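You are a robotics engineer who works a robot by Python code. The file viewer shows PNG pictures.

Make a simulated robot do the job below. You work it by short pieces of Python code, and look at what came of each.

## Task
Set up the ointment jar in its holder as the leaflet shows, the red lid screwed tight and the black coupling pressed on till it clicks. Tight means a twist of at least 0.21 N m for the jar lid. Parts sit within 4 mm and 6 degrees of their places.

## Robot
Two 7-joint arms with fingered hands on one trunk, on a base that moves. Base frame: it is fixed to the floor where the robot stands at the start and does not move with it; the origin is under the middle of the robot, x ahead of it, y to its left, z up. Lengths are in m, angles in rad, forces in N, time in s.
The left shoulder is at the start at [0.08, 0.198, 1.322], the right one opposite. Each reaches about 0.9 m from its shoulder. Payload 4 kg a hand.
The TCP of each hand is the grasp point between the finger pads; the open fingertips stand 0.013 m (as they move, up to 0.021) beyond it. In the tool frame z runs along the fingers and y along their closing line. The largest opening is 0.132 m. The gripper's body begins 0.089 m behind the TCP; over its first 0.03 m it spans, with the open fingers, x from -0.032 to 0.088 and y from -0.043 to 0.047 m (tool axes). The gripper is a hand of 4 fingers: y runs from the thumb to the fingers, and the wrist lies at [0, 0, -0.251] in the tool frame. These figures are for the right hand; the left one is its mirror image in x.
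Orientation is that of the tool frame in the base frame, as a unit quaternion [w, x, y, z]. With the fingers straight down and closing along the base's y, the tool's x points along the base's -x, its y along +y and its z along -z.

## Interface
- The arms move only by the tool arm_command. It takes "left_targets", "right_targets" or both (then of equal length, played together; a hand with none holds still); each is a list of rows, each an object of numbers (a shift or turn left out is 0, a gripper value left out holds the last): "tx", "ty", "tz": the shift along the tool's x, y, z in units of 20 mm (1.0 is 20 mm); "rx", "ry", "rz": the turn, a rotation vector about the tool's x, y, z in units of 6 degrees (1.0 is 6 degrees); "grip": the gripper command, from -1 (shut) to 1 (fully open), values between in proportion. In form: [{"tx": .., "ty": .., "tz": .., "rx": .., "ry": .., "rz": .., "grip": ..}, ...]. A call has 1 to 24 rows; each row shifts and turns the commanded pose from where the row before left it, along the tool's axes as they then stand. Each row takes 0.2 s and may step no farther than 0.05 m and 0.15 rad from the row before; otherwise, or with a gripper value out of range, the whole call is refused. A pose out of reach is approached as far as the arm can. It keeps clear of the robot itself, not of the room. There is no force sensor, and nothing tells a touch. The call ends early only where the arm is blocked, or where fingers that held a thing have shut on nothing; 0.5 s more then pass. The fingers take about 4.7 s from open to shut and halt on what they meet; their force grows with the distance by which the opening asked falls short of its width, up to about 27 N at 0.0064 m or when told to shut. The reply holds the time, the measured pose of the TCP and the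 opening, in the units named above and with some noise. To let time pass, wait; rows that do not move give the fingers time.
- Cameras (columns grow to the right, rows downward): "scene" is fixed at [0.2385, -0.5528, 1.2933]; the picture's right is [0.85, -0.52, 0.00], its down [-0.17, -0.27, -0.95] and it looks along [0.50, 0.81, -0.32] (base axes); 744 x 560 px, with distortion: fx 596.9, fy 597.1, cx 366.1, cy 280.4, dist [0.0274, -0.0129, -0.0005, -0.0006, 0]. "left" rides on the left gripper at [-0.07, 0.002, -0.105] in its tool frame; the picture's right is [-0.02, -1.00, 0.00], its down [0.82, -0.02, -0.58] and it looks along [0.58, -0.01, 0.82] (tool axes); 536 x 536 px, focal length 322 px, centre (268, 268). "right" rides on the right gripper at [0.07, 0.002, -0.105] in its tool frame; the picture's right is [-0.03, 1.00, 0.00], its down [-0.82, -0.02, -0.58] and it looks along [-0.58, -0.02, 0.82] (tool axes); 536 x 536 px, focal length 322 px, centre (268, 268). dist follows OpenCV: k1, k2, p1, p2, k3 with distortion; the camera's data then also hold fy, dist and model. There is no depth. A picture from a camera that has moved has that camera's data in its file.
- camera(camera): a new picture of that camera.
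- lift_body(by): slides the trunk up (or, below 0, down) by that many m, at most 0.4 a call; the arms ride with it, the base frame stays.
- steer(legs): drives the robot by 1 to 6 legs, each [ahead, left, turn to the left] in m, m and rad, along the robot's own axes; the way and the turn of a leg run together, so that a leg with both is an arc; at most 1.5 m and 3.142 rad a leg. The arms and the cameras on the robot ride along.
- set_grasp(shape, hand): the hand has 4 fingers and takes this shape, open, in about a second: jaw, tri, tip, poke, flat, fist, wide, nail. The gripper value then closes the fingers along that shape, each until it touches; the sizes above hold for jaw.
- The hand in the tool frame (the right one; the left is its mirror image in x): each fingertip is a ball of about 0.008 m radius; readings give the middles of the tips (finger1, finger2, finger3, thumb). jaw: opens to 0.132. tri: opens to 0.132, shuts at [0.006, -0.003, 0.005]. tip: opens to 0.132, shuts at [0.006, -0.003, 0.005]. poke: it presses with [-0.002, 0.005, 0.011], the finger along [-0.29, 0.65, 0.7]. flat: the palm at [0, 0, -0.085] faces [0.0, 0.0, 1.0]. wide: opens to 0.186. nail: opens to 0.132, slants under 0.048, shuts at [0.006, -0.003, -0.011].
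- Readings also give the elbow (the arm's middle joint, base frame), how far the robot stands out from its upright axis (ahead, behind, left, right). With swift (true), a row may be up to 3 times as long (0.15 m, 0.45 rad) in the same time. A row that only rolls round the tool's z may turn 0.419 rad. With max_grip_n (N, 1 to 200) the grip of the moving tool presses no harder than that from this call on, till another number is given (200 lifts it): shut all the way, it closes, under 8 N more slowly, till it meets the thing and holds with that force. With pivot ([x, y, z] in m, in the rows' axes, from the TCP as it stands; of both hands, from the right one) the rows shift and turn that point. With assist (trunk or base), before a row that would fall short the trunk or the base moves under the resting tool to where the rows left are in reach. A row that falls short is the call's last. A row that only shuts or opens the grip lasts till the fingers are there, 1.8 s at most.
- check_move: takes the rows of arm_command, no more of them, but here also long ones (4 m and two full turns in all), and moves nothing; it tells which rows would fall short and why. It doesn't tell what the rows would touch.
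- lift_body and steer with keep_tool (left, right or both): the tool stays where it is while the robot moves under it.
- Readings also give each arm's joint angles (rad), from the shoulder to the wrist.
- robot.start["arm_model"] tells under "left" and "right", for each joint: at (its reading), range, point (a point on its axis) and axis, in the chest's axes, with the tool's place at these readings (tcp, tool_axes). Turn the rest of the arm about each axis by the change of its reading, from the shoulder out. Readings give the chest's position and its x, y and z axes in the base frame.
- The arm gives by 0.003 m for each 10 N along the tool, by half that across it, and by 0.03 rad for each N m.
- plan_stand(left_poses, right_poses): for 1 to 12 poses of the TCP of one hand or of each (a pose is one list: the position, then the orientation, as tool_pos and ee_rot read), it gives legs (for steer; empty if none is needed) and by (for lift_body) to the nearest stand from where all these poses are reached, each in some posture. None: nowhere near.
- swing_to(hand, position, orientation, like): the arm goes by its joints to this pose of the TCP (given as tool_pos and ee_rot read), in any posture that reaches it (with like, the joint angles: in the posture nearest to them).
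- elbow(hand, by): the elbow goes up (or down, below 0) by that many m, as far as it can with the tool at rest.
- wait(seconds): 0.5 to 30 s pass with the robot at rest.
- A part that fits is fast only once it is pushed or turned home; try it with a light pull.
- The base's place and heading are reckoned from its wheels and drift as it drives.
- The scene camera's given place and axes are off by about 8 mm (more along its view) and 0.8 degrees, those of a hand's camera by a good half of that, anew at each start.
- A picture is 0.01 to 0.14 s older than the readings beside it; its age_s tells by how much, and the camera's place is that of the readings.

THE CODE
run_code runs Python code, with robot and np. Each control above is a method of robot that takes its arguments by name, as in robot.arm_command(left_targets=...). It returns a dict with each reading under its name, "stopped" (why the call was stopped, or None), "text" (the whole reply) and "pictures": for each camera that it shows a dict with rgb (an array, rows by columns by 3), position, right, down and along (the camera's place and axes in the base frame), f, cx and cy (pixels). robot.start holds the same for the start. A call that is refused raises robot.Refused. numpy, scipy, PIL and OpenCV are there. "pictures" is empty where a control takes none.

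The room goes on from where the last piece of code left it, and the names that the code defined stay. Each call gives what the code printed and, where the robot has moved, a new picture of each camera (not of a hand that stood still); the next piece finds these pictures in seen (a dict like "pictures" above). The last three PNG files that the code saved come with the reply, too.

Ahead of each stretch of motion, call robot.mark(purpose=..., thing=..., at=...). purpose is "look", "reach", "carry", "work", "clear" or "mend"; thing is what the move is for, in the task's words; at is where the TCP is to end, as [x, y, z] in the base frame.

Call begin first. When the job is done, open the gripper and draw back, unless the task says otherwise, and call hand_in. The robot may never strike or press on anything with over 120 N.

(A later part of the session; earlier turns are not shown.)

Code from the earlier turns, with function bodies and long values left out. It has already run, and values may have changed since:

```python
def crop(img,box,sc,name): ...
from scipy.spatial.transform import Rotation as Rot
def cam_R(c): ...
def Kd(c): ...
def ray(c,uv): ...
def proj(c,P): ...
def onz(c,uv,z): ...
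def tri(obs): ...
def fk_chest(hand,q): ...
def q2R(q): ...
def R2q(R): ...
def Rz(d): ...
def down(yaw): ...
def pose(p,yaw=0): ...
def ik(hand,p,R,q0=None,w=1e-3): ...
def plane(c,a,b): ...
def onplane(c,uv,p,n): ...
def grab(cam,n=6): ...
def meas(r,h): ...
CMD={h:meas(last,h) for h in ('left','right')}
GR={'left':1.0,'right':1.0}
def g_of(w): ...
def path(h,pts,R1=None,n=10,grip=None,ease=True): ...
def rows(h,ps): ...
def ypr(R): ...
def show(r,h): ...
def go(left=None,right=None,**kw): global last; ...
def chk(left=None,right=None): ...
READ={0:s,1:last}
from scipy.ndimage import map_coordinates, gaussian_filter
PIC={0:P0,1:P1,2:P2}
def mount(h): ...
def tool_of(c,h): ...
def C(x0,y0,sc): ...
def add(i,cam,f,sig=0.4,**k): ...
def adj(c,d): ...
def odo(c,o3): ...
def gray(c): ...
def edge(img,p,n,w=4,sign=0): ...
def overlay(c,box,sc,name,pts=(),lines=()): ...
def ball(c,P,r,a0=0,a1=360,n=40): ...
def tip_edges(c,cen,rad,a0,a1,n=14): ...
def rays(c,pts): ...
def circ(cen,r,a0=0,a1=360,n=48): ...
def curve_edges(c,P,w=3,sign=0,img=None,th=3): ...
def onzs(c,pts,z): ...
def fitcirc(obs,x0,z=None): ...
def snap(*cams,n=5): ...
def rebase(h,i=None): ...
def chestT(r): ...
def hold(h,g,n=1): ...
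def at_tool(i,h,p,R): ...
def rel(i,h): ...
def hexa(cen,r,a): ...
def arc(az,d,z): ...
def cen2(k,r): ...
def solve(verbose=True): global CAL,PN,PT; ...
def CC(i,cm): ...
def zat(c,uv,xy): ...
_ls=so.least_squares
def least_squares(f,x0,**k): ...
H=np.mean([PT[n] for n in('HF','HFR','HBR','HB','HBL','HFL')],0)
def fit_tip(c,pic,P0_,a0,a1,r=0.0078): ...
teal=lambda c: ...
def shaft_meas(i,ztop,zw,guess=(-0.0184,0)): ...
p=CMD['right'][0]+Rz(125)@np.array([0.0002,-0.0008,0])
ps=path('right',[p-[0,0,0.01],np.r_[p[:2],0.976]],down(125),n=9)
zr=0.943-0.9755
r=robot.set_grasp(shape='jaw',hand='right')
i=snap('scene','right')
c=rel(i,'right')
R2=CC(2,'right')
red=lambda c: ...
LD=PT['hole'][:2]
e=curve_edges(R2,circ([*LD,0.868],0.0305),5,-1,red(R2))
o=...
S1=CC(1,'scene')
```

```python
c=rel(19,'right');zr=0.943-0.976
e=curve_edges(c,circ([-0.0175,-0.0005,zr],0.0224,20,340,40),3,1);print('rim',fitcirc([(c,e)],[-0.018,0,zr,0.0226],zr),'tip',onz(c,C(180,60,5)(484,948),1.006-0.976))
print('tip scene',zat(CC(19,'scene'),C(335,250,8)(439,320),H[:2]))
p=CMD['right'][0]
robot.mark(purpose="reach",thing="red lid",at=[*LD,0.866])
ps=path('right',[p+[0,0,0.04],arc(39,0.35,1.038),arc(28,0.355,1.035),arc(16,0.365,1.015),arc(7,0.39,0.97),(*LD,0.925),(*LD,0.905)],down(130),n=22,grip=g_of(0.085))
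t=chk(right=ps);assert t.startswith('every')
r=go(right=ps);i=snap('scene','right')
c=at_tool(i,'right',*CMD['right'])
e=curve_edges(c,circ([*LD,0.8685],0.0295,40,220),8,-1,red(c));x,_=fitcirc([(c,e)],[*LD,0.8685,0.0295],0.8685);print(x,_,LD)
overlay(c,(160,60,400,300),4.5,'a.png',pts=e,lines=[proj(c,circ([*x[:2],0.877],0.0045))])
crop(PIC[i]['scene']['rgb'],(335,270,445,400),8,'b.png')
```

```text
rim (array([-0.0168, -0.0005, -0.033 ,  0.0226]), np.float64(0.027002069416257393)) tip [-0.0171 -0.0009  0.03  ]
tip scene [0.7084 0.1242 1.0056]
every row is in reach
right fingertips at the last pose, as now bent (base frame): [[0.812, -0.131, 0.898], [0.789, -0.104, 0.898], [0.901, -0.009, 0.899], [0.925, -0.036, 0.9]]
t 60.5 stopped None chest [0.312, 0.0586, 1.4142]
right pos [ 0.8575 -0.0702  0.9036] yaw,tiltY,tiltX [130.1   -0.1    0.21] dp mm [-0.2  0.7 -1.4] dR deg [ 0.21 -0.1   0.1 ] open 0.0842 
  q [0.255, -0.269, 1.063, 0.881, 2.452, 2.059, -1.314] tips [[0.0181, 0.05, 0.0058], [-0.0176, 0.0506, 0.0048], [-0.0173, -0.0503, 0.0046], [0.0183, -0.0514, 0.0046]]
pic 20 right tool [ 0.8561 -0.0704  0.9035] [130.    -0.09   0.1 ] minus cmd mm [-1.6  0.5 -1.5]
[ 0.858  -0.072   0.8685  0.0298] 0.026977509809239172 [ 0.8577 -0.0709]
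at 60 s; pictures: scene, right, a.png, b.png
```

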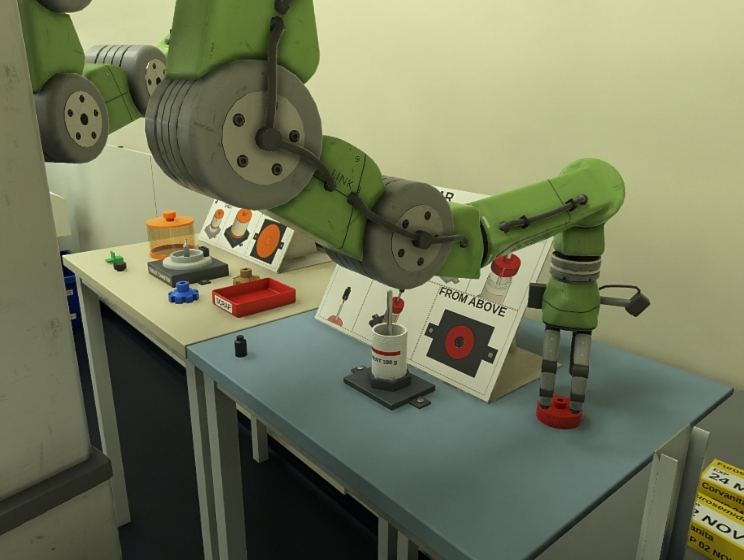

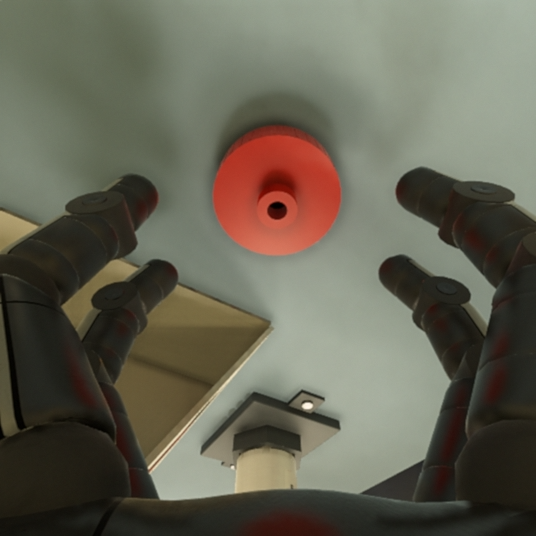

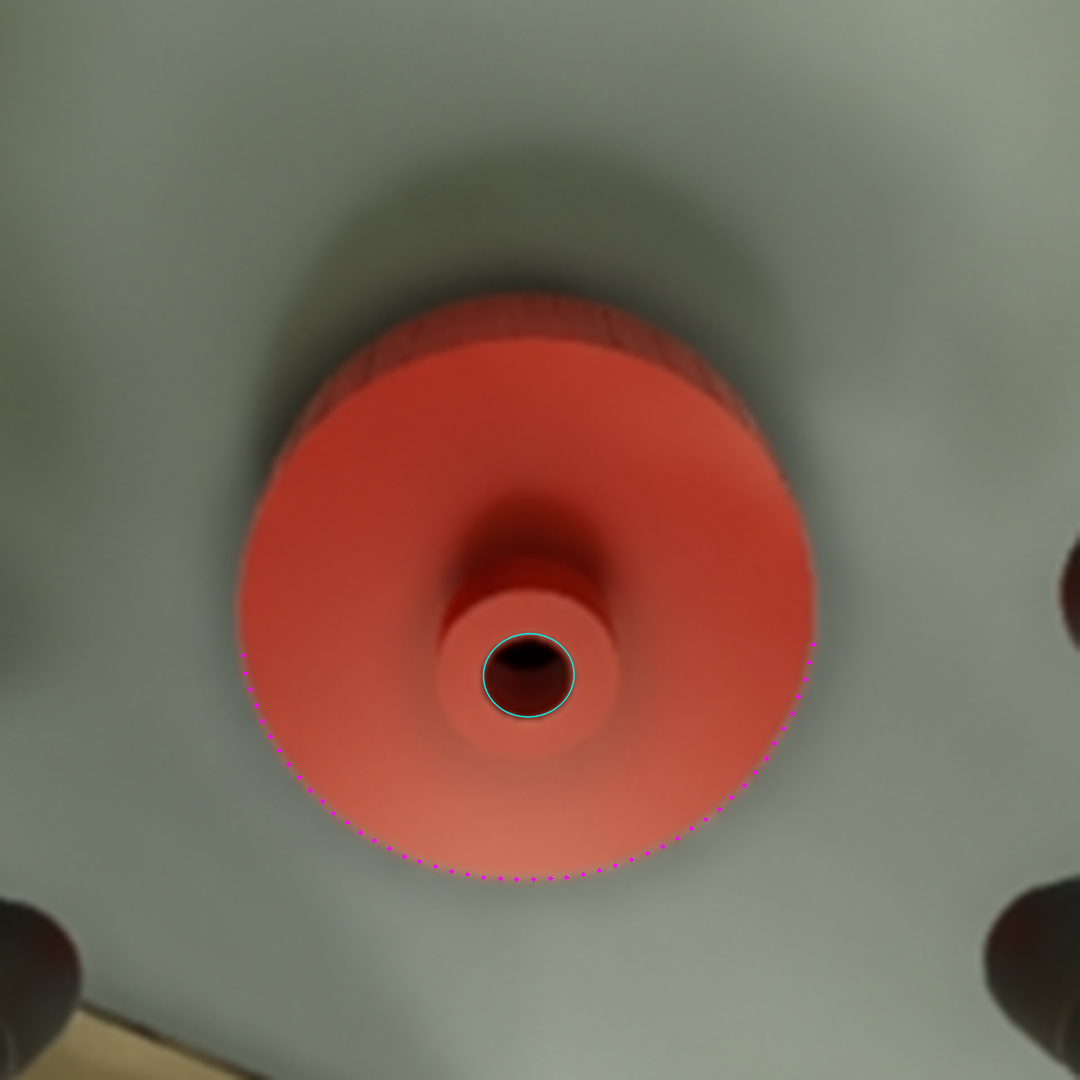

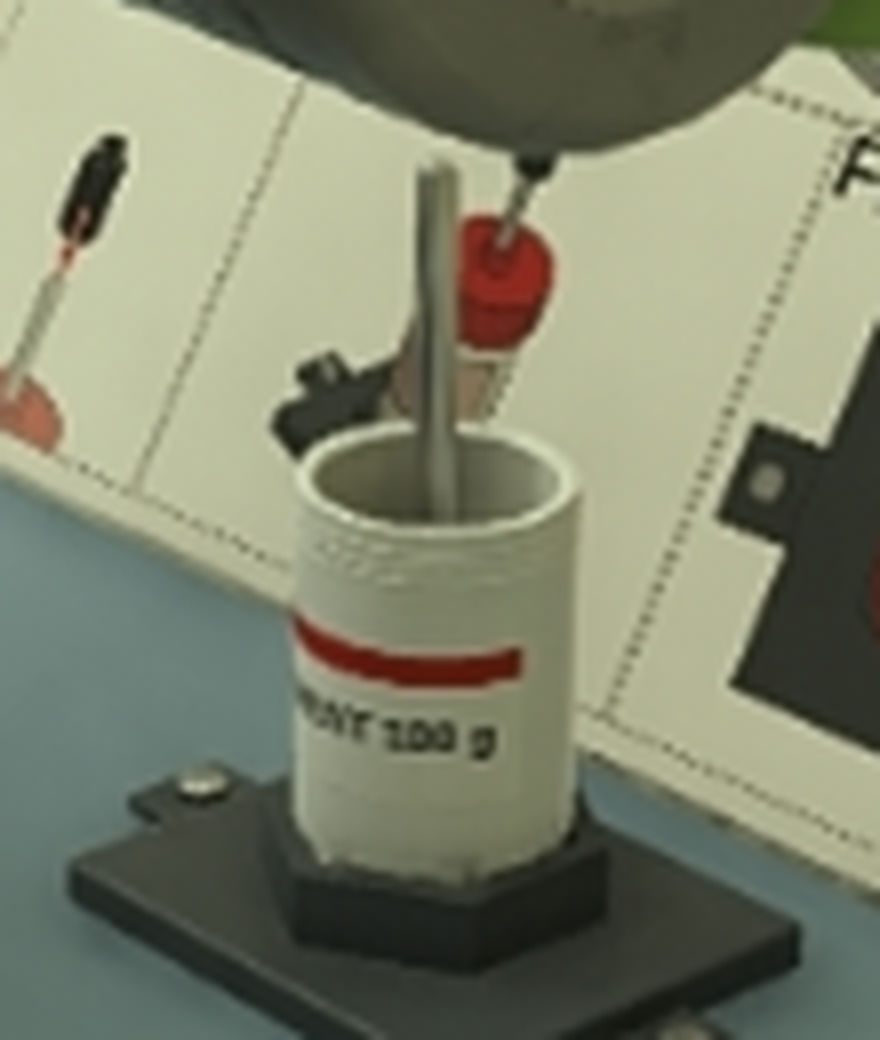

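```python
T=np.array([0.8583,-0.0722,0.867])
ps=path('right',[T],down(130),n=7)
ps=[(p,R,g_of(max(0.06,0.085-0.006*(k+1)))) for k,(p,R,_) in enumerate(ps)]
r=go(right=ps);i=snap('right')
def lid_rel(i,z=0.0025):
    c=rel(i,'right')
    x=np.array([0,0,z,0.0295])
    for w in (8,3):
        e=curve_edges(c,circ([x[0],x[1],z],0.0295,-110,110),w,-1,red(c))
        e=np.vstack([e,curve_edges(c,circ([x[0],x[1],z],0.0295,150,210,12),3,-1,c['rgb'][...,0].astype(float),th=1)])
        x,m=fitcirc([(c,e)],x,z)
    print('lid rel',x[[0,1,3]],m);return c,e,x
c,e,x=lid_rel(i)
if np.hypot(*x[:2])<0.003:
    r=go(right=hold('right',-1),max_grip_n=20);i=snap('scene','right');c,e,x=lid_rel(i)
    crop(PIC[i]['scene']['rgb'],(510,350,610,450),9,'b.png')
overlay(c,(150,120,410,360),4.2,'a.png',pts=e,lines=[proj(c,circ([*x[:2],0.011],0.0045))])
```

```text
t 62.1 stopped None chest [0.3121, 0.0587, 1.4142]
right pos [ 0.858  -0.0727  0.8669] yaw,tiltY,tiltX [130.05  -0.1    0.21] dp mm [-0.3 -0.5 -0.1] dR deg [ 0.21 -0.1   0.05] open 0.0599 
  q [0.258, -0.223, 0.953, 0.862, 2.519, 1.934, -1.251] tips [[0.0178, 0.038, 0.0045], [-0.0182, 0.0369, 0.0048], [-0.0182, -0.0376, 0.0052], [0.018, -0.0374, 0.0046]]
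pic 21 right tool [ 0.8564 -0.0708  0.8658] [130.02  -0.06   0.21] minus cmd mm [-1.9  1.4 -1.2]
lid rel [-0.0008 -0.0008  0.0294] 0.05635771987542136
t 63.5 stopped None chest [0.312, 0.0587, 1.4142]
right pos [ 0.8579 -0.0726  0.8671] yaw,tiltY,tiltX [130.1   -0.14   0.31] dp mm [-0.4 -0.4  0.1] dR deg [ 0.31 -0.15  0.1 ] open 0.043 
  q [0.258, -0.223, 0.953, 0.864, 2.519, 1.934, -1.251] tips [[0.0185, 0.0289, 0.005], [-0.0184, 0.0296, 0.0048], [-0.0187, -0.0272, 0.0043], [0.0189, -0.0274, 0.0053]]
pic 22 right tool [ 0.8564 -0.0708  0.866 ] [130.04  -0.12   0.21] minus cmd mm [-1.9  1.4 -1. ]
lid rel [-0.0003  0.0002  0.0298] 0.05523310825805011
at 64 s; pictures: scene, right, b.png, a.png
```

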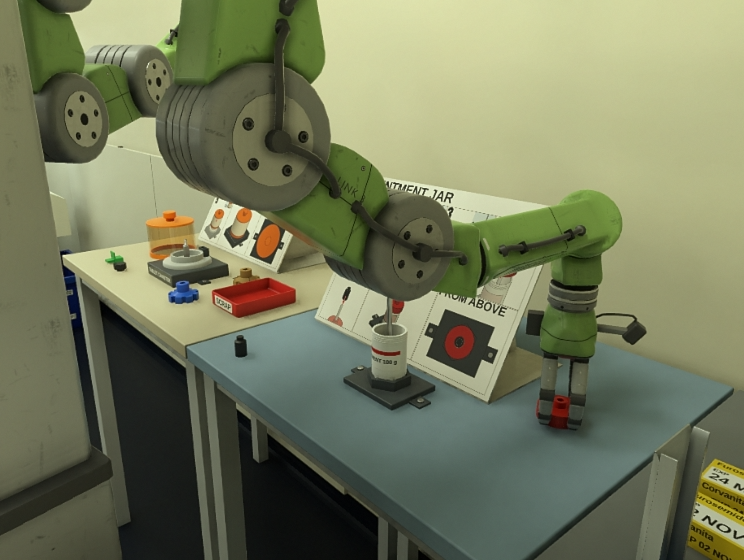

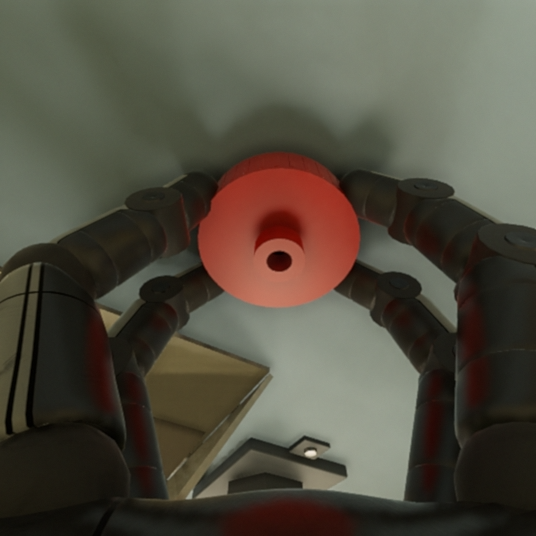

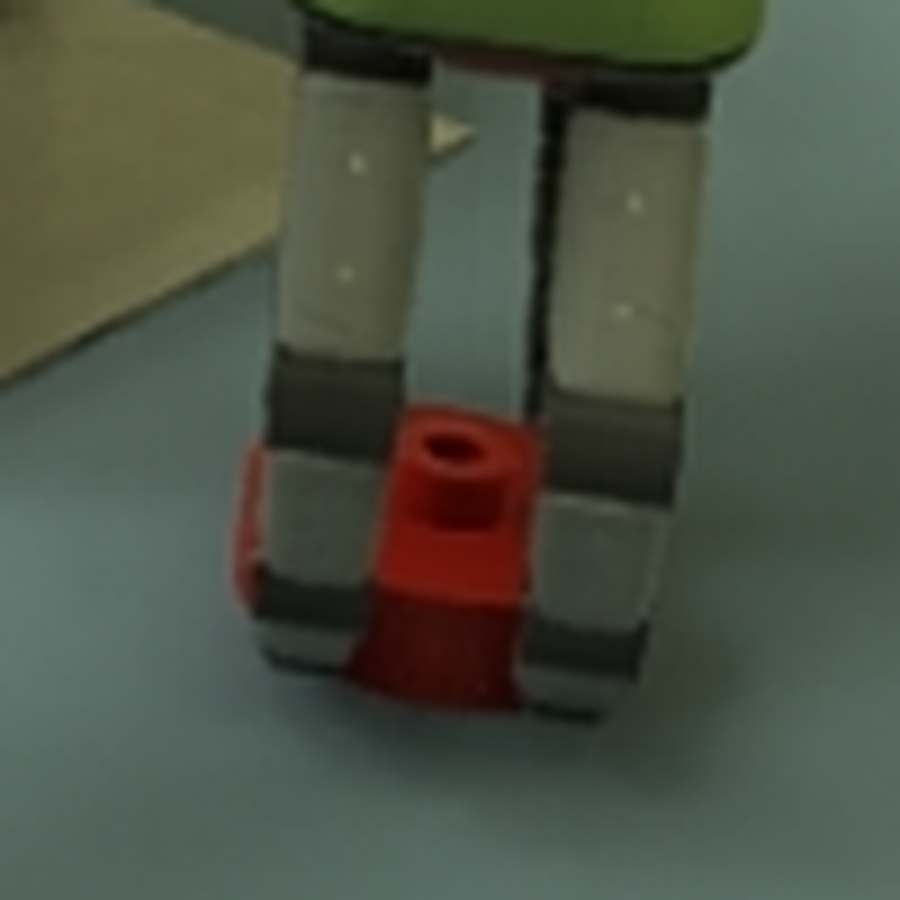

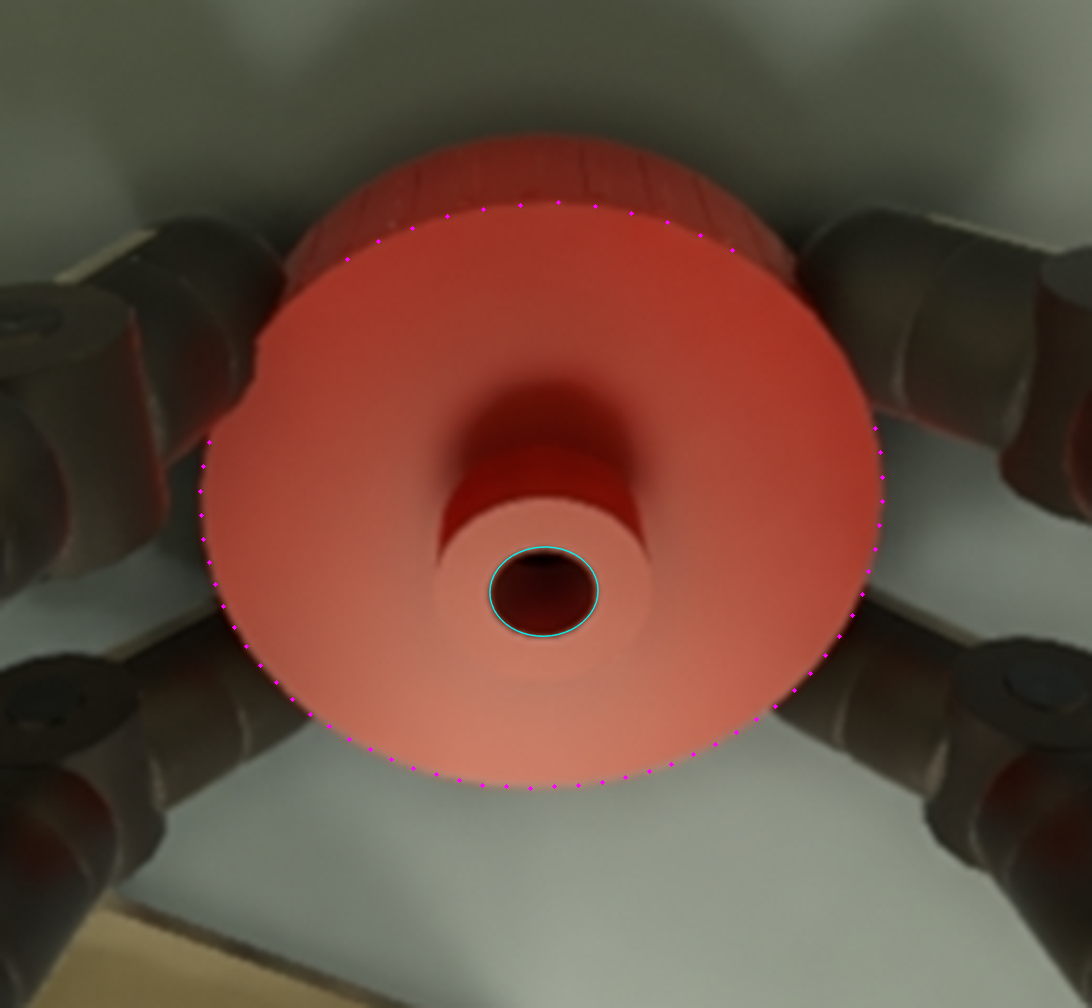

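```python
lid0=x.copy()
# leaflet as a rectangle
nL=np.cross(PT['rTL']-PT['rBL'],PT['rBR']-PT['rBL']);nL/=np.linalg.norm(nL)
LC=[onplane(CC(1,'scene'),uv,PT['dC'],nL) for uv in[(488,402),(566,208),(374,176),(315,318)]]
LP=np.array([LC[0]+a*(LC[1]-LC[0])+b*(LC[3]-LC[0]) for a in np.linspace(0,1,60) for b in np.linspace(0,1,80)])
HP=np.array([[0.088,y,z] for y in(-0.015,0.015) for z in(-0.1,-0.125)]+[[0.07,y,-0.089] for y in(-0.015,0.015)]+[[-0.052,y,-0.11] for y in(-0.015,0.015)]+[[x_,y,z] for x_ in(-0.03,0.03) for y,z in((-0.065,-0.04),(0.065,-0.04),(-0.045,0.013),(0.045,0.013))])
def clear(ps): return [round(float(np.linalg.norm((p+HP@R.T)[:,None]-LP[None],axis=2).min()),3) for p,R,_ in ps]
p=CMD['right'][0];T=np.array([0.7092,0.1236,1.027])
ps=path('right',[p+[0,0,0.04],arc(5,0.39,0.99),arc(14,0.362,1.035),arc(28,0.35,1.042),arc(38,0.346,1.04),T],down(232),n=24)
w=np.interp(np.arange(24),[0,2,8,14,20,23],[0,0.5,3,7,7,2]);yw=130+102*np.cumsum(w)/w.sum()
ps=[(q,down(a),None) for (q,_,_),a in zip(ps,yw)]
print(np.diff(yw).max(),clear(ps))
t=chk(right=ps);assert t.startswith('every') and min(clear(ps))>0.02
robot.mark(purpose="carry",thing="red lid",at=[0.709,0.124,0.948])
r=go(right=ps);i=snap('scene','right');c,e,x=lid_rel(i)
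overlay(c,(130,20,430,330),3.5,'a.png',pts=e,lines=[proj(c,circ([*x[:2],0.011],0.0045)),proj(c,circ([0,0,0.943-1.026],0.0226))])
crop(PIC[i]['scene']['rgb'],(335,220,445,350),8,'b.png')
```

```text
7.32307692307694 [0.046, 0.05, 0.044, 0.038, 0.03, 0.022, 0.019, 0.028, 0.037, 0.045, 0.04, 0.034, 0.043, 0.054, 0.064, 0.075, 0.083, 0.085, 0.087, 0.09, 0.092, 0.094, 0.094, 0.094]
every row is in reach
right fingertips at the last pose, as now bent (base frame): [[0.742, 0.121, 1.021], [0.72, 0.092, 1.021], [0.675, 0.127, 1.022], [0.698, 0.156, 1.021]]
Traceback (most recent call last):
  File "code41", line 14, in <module>
    t=chk(right=ps);assert t.startswith('every') and min(clear(ps))>0.02
                           ^^^^^^^^^^^^^^^^^^^^^^^^^^^^^^^^^^^^^^^^^^^^^
AssertionError
at 64 s; pictures: scene
```

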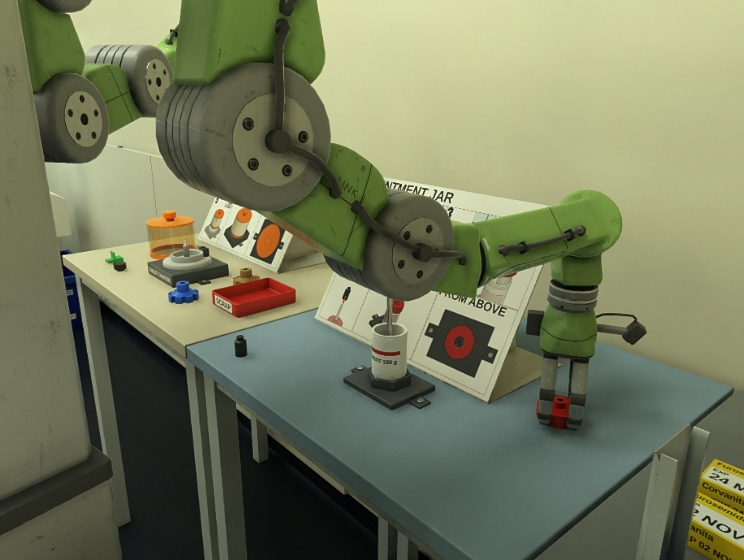

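```python
ps=path('right',[p+[-0.003,-0.006,0.04],arc(3,0.385,0.99),arc(13,0.36,1.038),arc(28,0.35,1.042),arc(38,0.346,1.04),T],down(232),n=24)
ps=[(q,down(a),None) for (q,_,_),a in zip(ps,yw)]
print(clear(ps))
t=chk(right=ps);assert t.startswith('every') and min(clear(ps))>0.025
robot.mark(purpose="carry",thing="red lid",at=[0.709,0.124,0.948])
r=go(right=ps);i=snap('scene','right');c,e,x=lid_rel(i)
overlay(c,(130,20,430,330),3.5,'a.png',pts=e,lines=[proj(c,circ([*x[:2],0.011],0.0045)),proj(c,circ([0,0,0.943-1.026],0.0226))])
crop(PIC[i]['scene']['rgb'],(335,220,445,350),8,'b.png')
```

```text
[0.047, 0.05, 0.045, 0.039, 0.033, 0.029, 0.032, 0.041, 0.051, 0.057, 0.05, 0.041, 0.046, 0.055, 0.065, 0.075, 0.082, 0.084, 0.086, 0.089, 0.092, 0.094, 0.094, 0.094]
every row is in reach
right fingertips at the last pose, as now bent (base frame): [[0.742, 0.121, 1.022], [0.72, 0.092, 1.022], [0.675, 0.127, 1.023], [0.698, 0.157, 1.022]]
t 69.0 stopped None chest [0.3101, 0.0568, 1.412]
right pos [0.7091 0.1256 1.0251] yaw,tiltY,tiltX [-128.05   -0.41    0.2 ] dp mm [-0.1  2.  -1.9] dR deg [ 0.2  -0.41 -0.05] open 0.043 
  q [-0.394, -0.714, 1.602, 1.03, 2.185, 2.461, -2.707] tips [[0.0185, 0.0289, 0.005], [-0.0184, 0.0296, 0.0048], [-0.0172, -0.0278, 0.0051], [0.0189, -0.0274, 0.0053]]
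pic 23 right tool [0.7067 0.1236 1.0257] [-128.11   -0.55    0.15] minus cmd mm [-2.5 -0.  -1.3]
lid rel [-0.0007  0.0003  0.0298] 0.15774397686484434
at 69 s; pictures: scene, right, a.png, b.png
```

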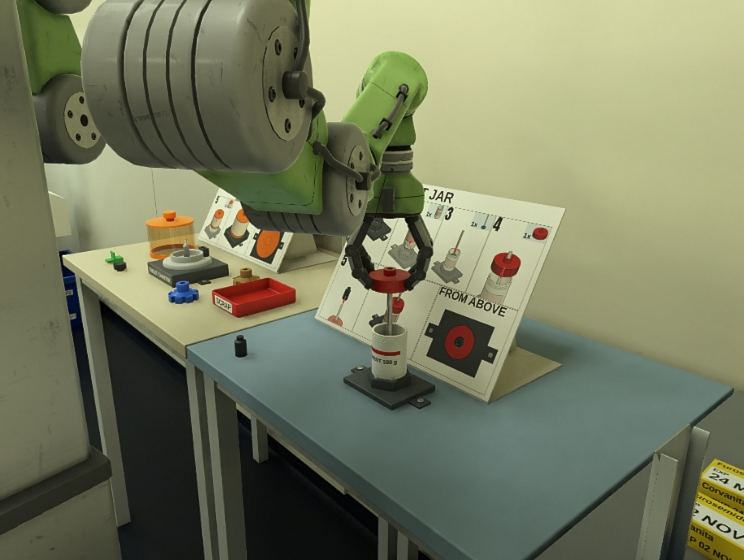

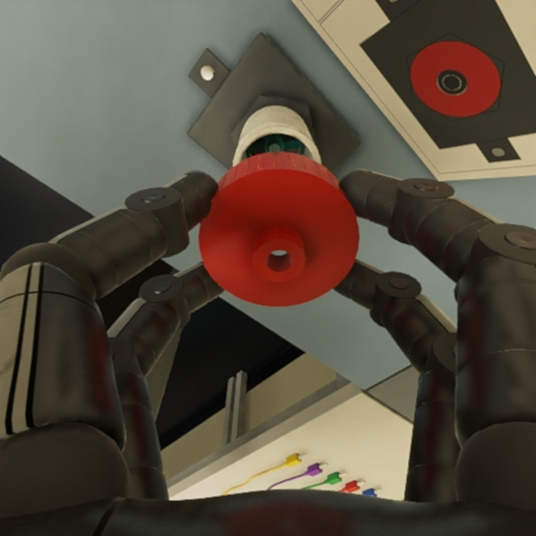

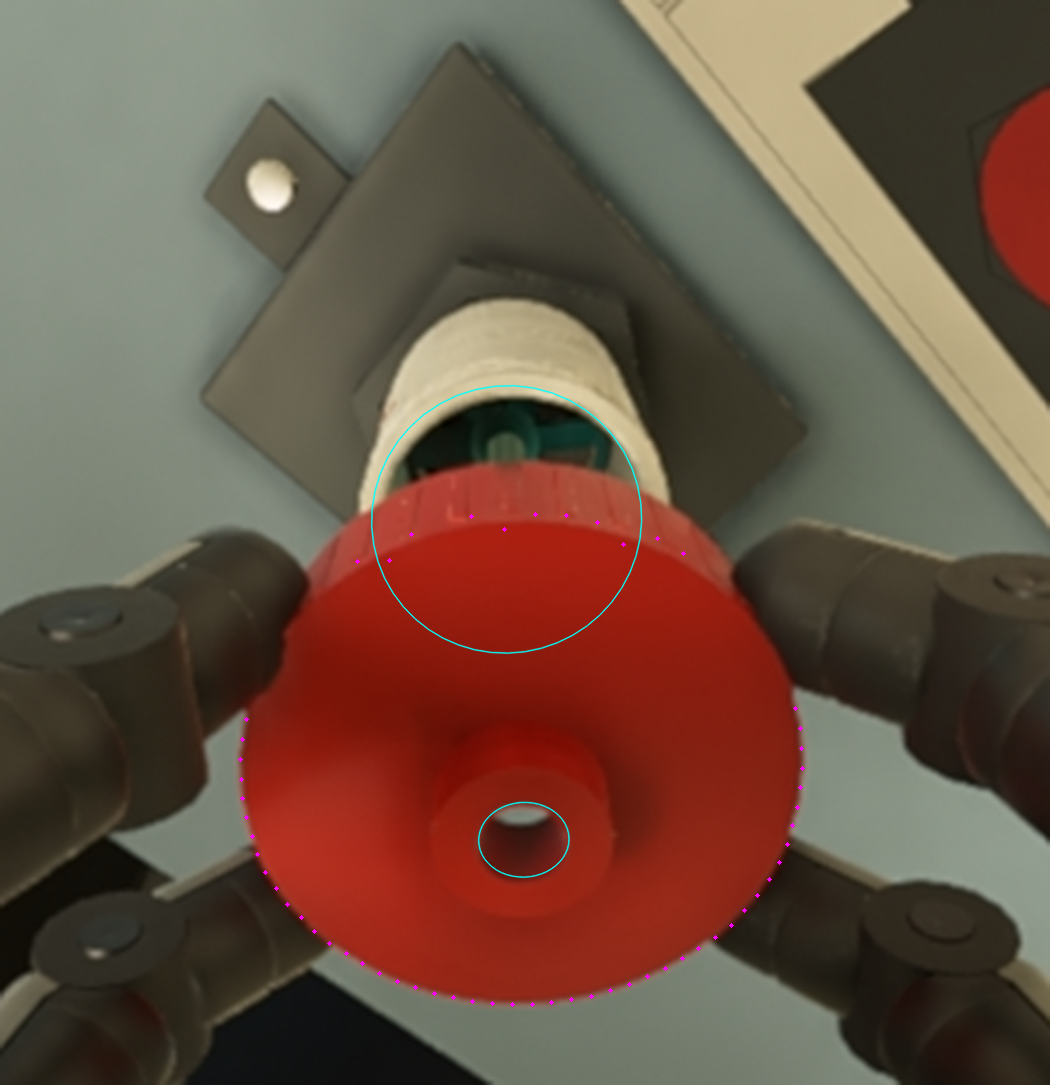

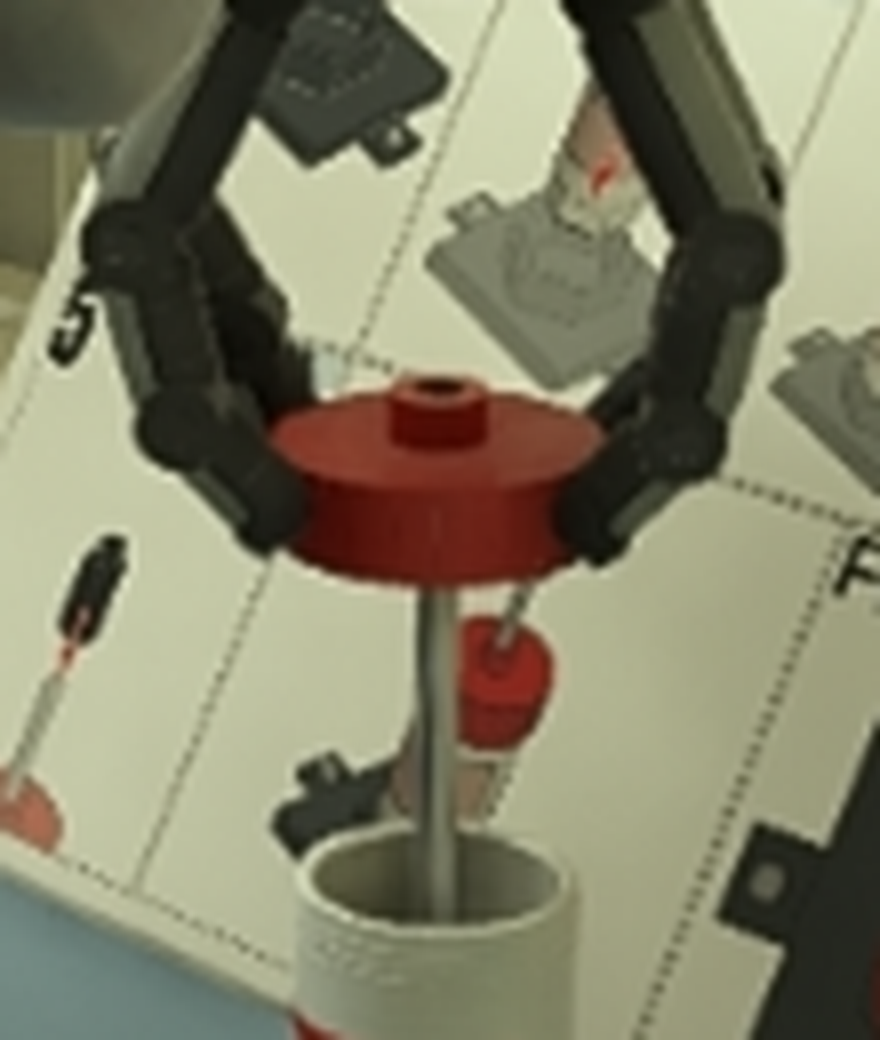

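```python
def best_pose(i,h='right'):
    pa,Ra=meas(READ[i],h);pb,Rb=tool_of(PIC[i][h],h)
    return (pa+pb)/2,Rot.from_matrix([Ra,Rb]).mean().as_matrix()
p,R=best_pose(23);c=at_tool(23,'right',p,R);f=C(130,20,3.5)
e=curve_edges(c,circ([p[0]-0.001,p[1]-0.001,0.9435],0.0226,52-50,52+50,24),4,1)
xr=_ls(lambda x:(np.linalg.norm(onzs(c,e,0.9435)[:,:2]-x,axis=1)-0.0226)*1e3,p[:2],loss='cauchy',f_scale=0.3,x_scale=1e-3).x
hole=tri([(c,f(522,840)),(CC(23,'scene'),C(335,220,8)(438,386))])
print('tool',p,'rim',xr,'hole',hole,onz(c,f(522,840),p[2]+0.0115))
for n,uv in dict(sL=(271,185),pFL=(201,397),pBR=(808,431)).items(): print(n,onz(c,f(*uv),PT[n][2])-PT[n])
print('dC',onz(c,(452,82),PT['dC'][2])-PT['dC'])
print('hub',onz(c,f(505,447),0.893))
```

```text
tool [0.7079 0.1246 1.0254] rim [0.7087 0.1228] hole (array([0.7088, 0.1258, 1.0377]), [0.0001, 0.0001]) [0.7086 0.1253 1.0369]
sL [ 0.0004 -0.0018  0.    ]
pFL [ 0.0008 -0.0015  0.    ]
pBR [ 0.0005 -0.0008  0.    ]
dC [ 0.0005 -0.0017  0.    ]
hub [0.7094 0.1245 0.893 ]
at 69 s; pictures: none, as the robot has not moved
```

```python
p=CMD['right'][0]+[-0.0001,-0.0019,0]
ps=[(np.r_[p[:2],z],down(232+k),None) for k,z in enumerate((1.025,1.021,1.016,1.012,1.008,1.005,1.002))]
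r=go(right=ps);i=snap('scene','right');c,e,x=lid_rel(i)
overlay(c,(180,90,380,320),5,'a.png',lines=[proj(c,circ([0,0,0.943-1.001],0.0226))])
crop(PIC[i]['scene']['rgb'],(335,220,445,350),8,'b.png')
```

```text
t 70.9 stopped None chest [0.3101, 0.0568, 1.412]
right pos [0.7077 0.1221 1.0011] yaw,tiltY,tiltX [-122.1    -0.4     0.22] dp mm [-1.4  0.4 -0.9] dR deg [ 0.22 -0.4  -0.1 ] open 0.0431 
  q [-0.387, -0.709, 1.532, 1.047, 2.251, 2.37, -2.751] tips [[0.0185, 0.0289, 0.005], [-0.0184, 0.0296, 0.0048], [-0.0172, -0.0278, 0.0051], [0.0178, -0.0278, 0.005]]
pic 24 right tool [0.7062 0.1211 1.0016] [-122.2    -0.48    0.28] minus cmd mm [-2.9 -0.6 -0.4]
lid rel [-0.0004  0.0003  0.0298] 0.1281325450492865
at 71 s; pictures: scene, right, a.png, b.png
```

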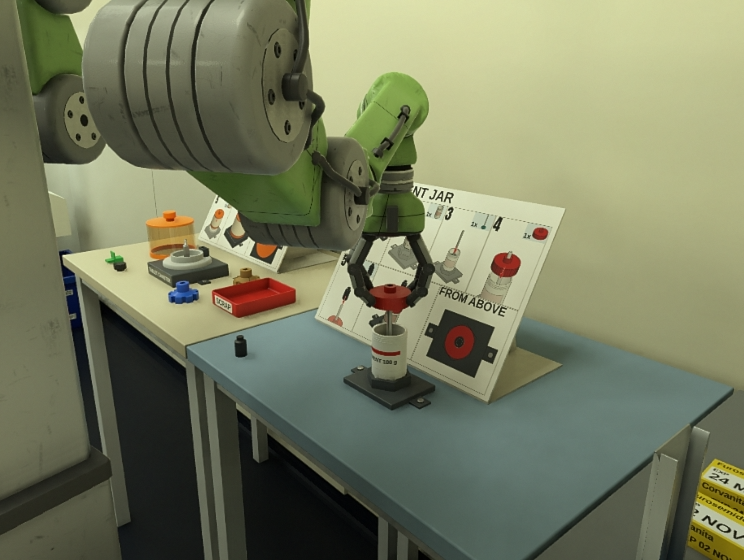

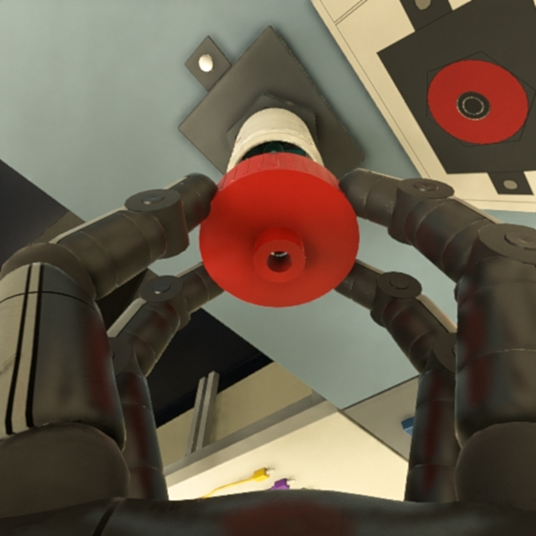

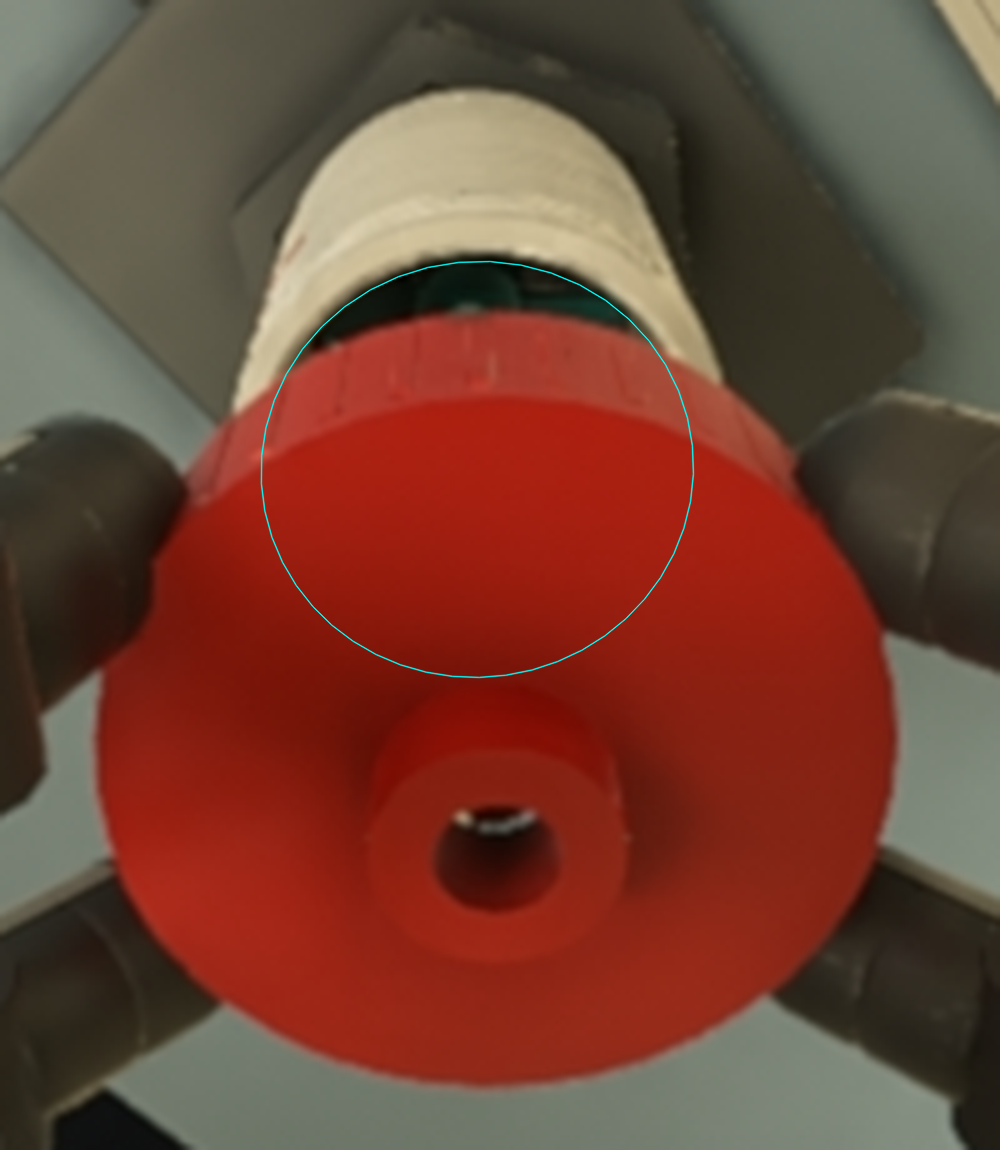

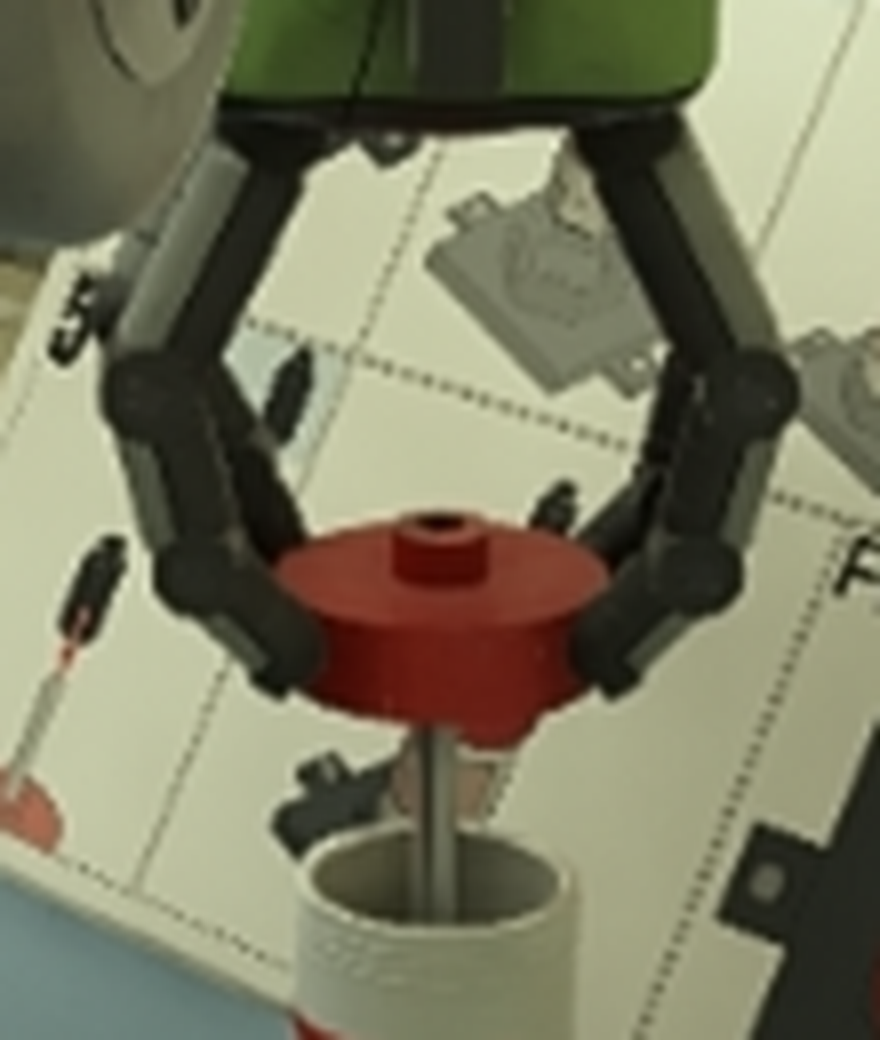

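```python
p=CMD['right'][0]+[0.0004,0.0006,0]
ps=path('right',[p-[0,0,0.008],np.r_[p[:2],0.955]],down(250),n=11)
r=go(right=ps);i=snap('scene','right');c,e,x=lid_rel(i)
overlay(c,(150,60,410,400),3.3,'a.png')
crop(PIC[i]['scene']['rgb'],(335,270,445,400),8,'b.png')
print([l for l in r['text'].split('\n') if 'allow' in l])
```

```text
t 73.6 stopped None chest [0.3102, 0.0569, 1.412]
right pos [0.7084 0.1234 0.9547] yaw,tiltY,tiltX [-110.2    -0.19    0.13] dp mm [-1.1  1.1 -0.3] dR deg [ 0.13 -0.19 -0.2 ] open 0.0431 
  q [-0.387, -0.667, 1.408, 1.03, 2.361, 2.206, -2.848] tips [[0.0185, 0.0289, 0.005], [-0.0184, 0.0296, 0.0048], [-0.0172, -0.0278, 0.0051], [0.0178, -0.0278, 0.005]]
pic 25 right tool [0.7078 0.1223 0.9542] [-110.33   -0.28    0.09] minus cmd mm [-1.7 -0.  -0.8]
lid rel [-0.0003  0.0004  0.0297] 0.17483073432856058
["right joints allow a turn about the tool's z of: [6.283, -0.175]"]
at 74 s; pictures: scene, right, a.png, b.png
```

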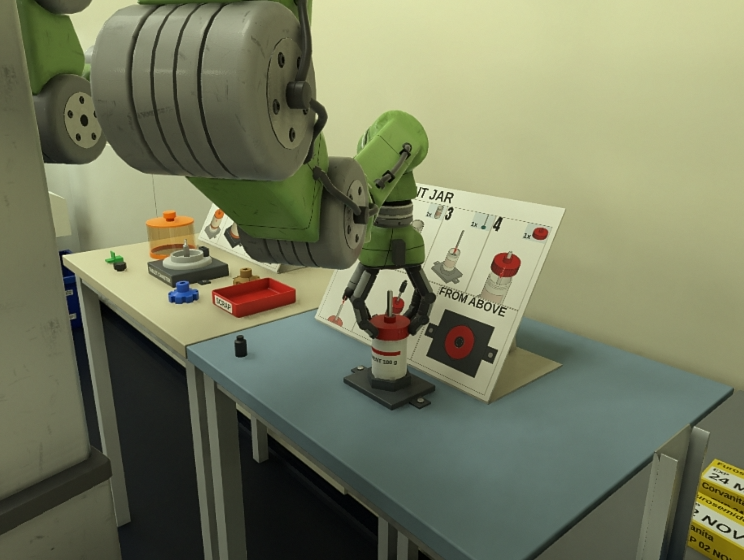

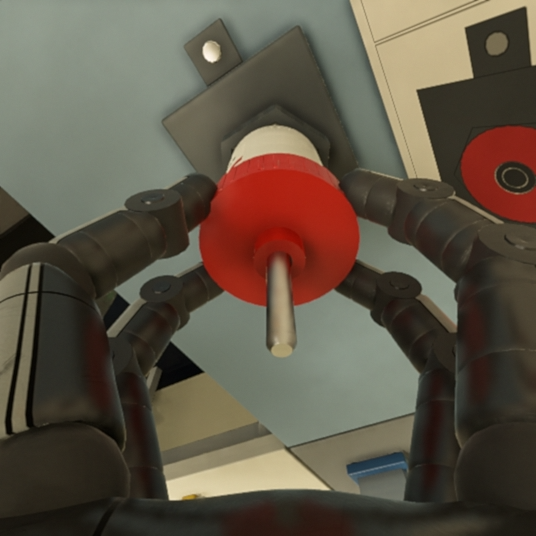

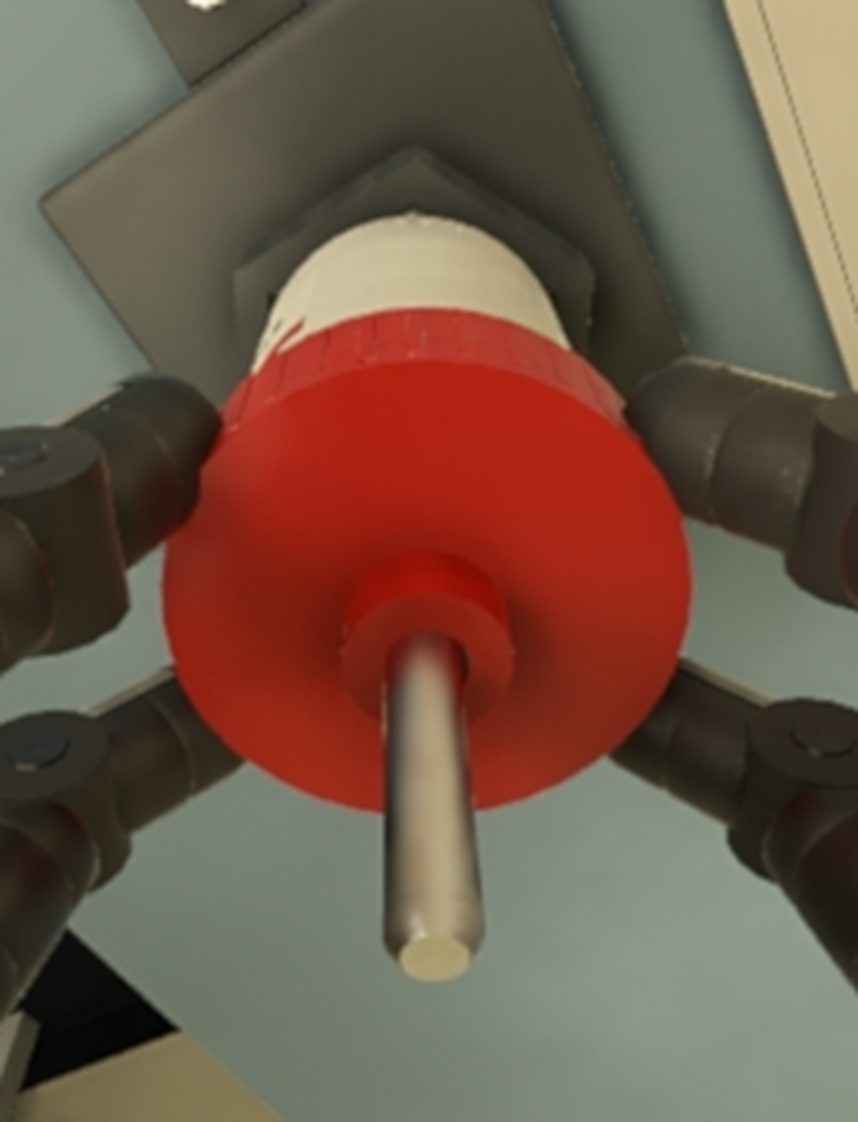

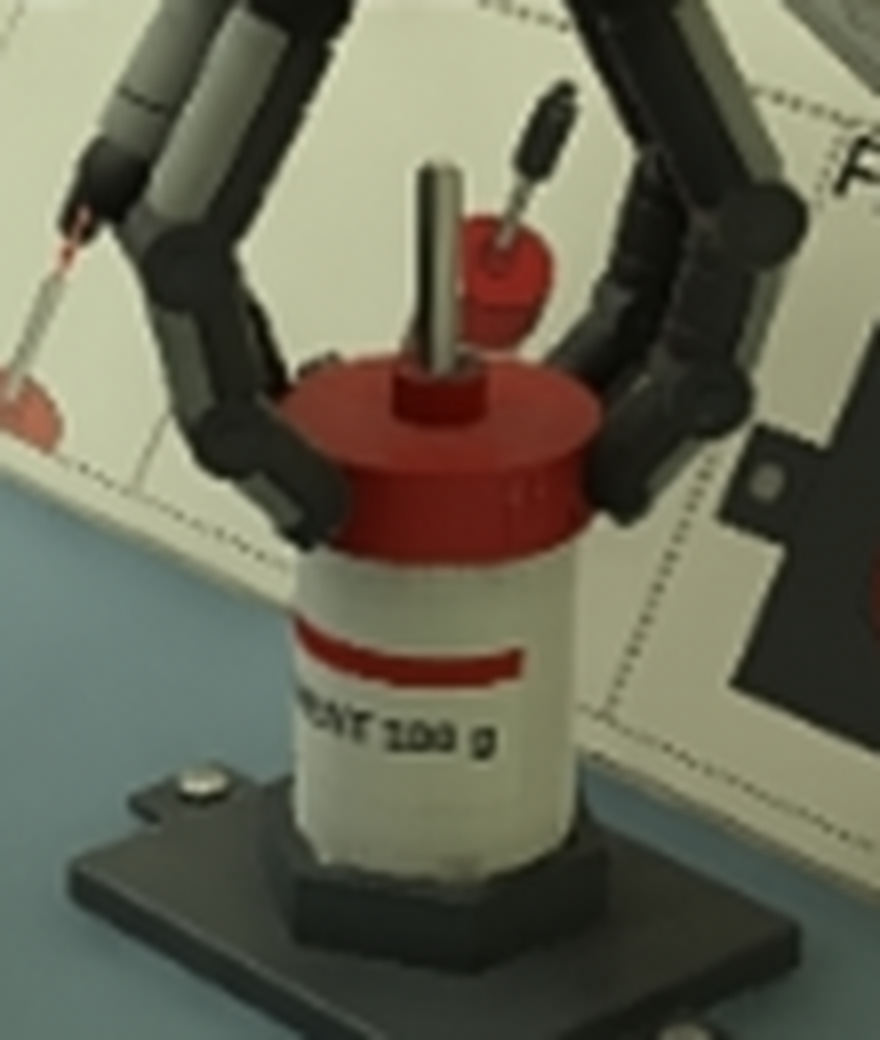

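```python
def lid_z(i):
    Sc=CC(i,'scene');img=gaussian_filter(Sc['rgb'][...,1].astype(float),0.5);zs=[]
    z0=best_pose(i)[0][2]-0.0148 if 'right' in PIC[i] and abs(best_pose(i)[0][2]-0.95)<0.015 else 0.929
    for a in np.radians(np.linspace(235-55,235+55,23)):
        xy=H[:2]+0.0295*np.array([np.cos(a),np.sin(a)]);uv=proj(Sc,[*xy,z0])[0]
        q,g=edge(img,uv,(0,1),3,1);u,v=int(q[0]),int(q[1]-2.5);px=Sc['rgb'][v,u].astype(float)
        if g>8 and px[0]>1.8*px[1]: zs.append(zat(Sc,q,xy)[2])
    print('lid bottom z',np.round(np.median(zs),4),len(zs));return np.median(zs)
lid_z(25)
p=CMD['right'][0]
ps=path('right',[np.r_[p[:2],0.945]],down(250),n=5)
r=go(right=ps);i=snap('scene','right');c,e,x=lid_rel(i);lid_z(i)
overlay(c,(150,60,410,400),3.3,'a.png')
crop(PIC[i]['scene']['rgb'],(335,270,445,400),8,'b.png')
```

```text
lid bottom z 0.9393 19
t 75.1 stopped None chest [0.3091, 0.0566, 1.4126]
right pos [0.7087 0.1249 0.9512] yaw,tiltY,tiltX [-110.36   -0.38    0.26] dp mm [-0.8  2.6  6.2] dR deg [ 0.26 -0.38 -0.36] open 0.0433 
  q [-0.386, -0.651, 1.391, 1.025, 2.374, 2.189, -2.838] tips [[0.0185, 0.0289, 0.005], [-0.018, 0.0291, 0.0043], [-0.0176, -0.0286, 0.0049], [0.0178, -0.0278, 0.005]]
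pic 26 right tool [0.7081 0.1227 0.9499] [-110.42   -0.36    0.31] minus cmd mm [-1.4  0.4  4.9]
lid rel [0.0009 0.0003 0.0298] 0.1162672690668276
lid bottom z 0.937 19
at 75 s; pictures: scene, right, a.png, b.png
```

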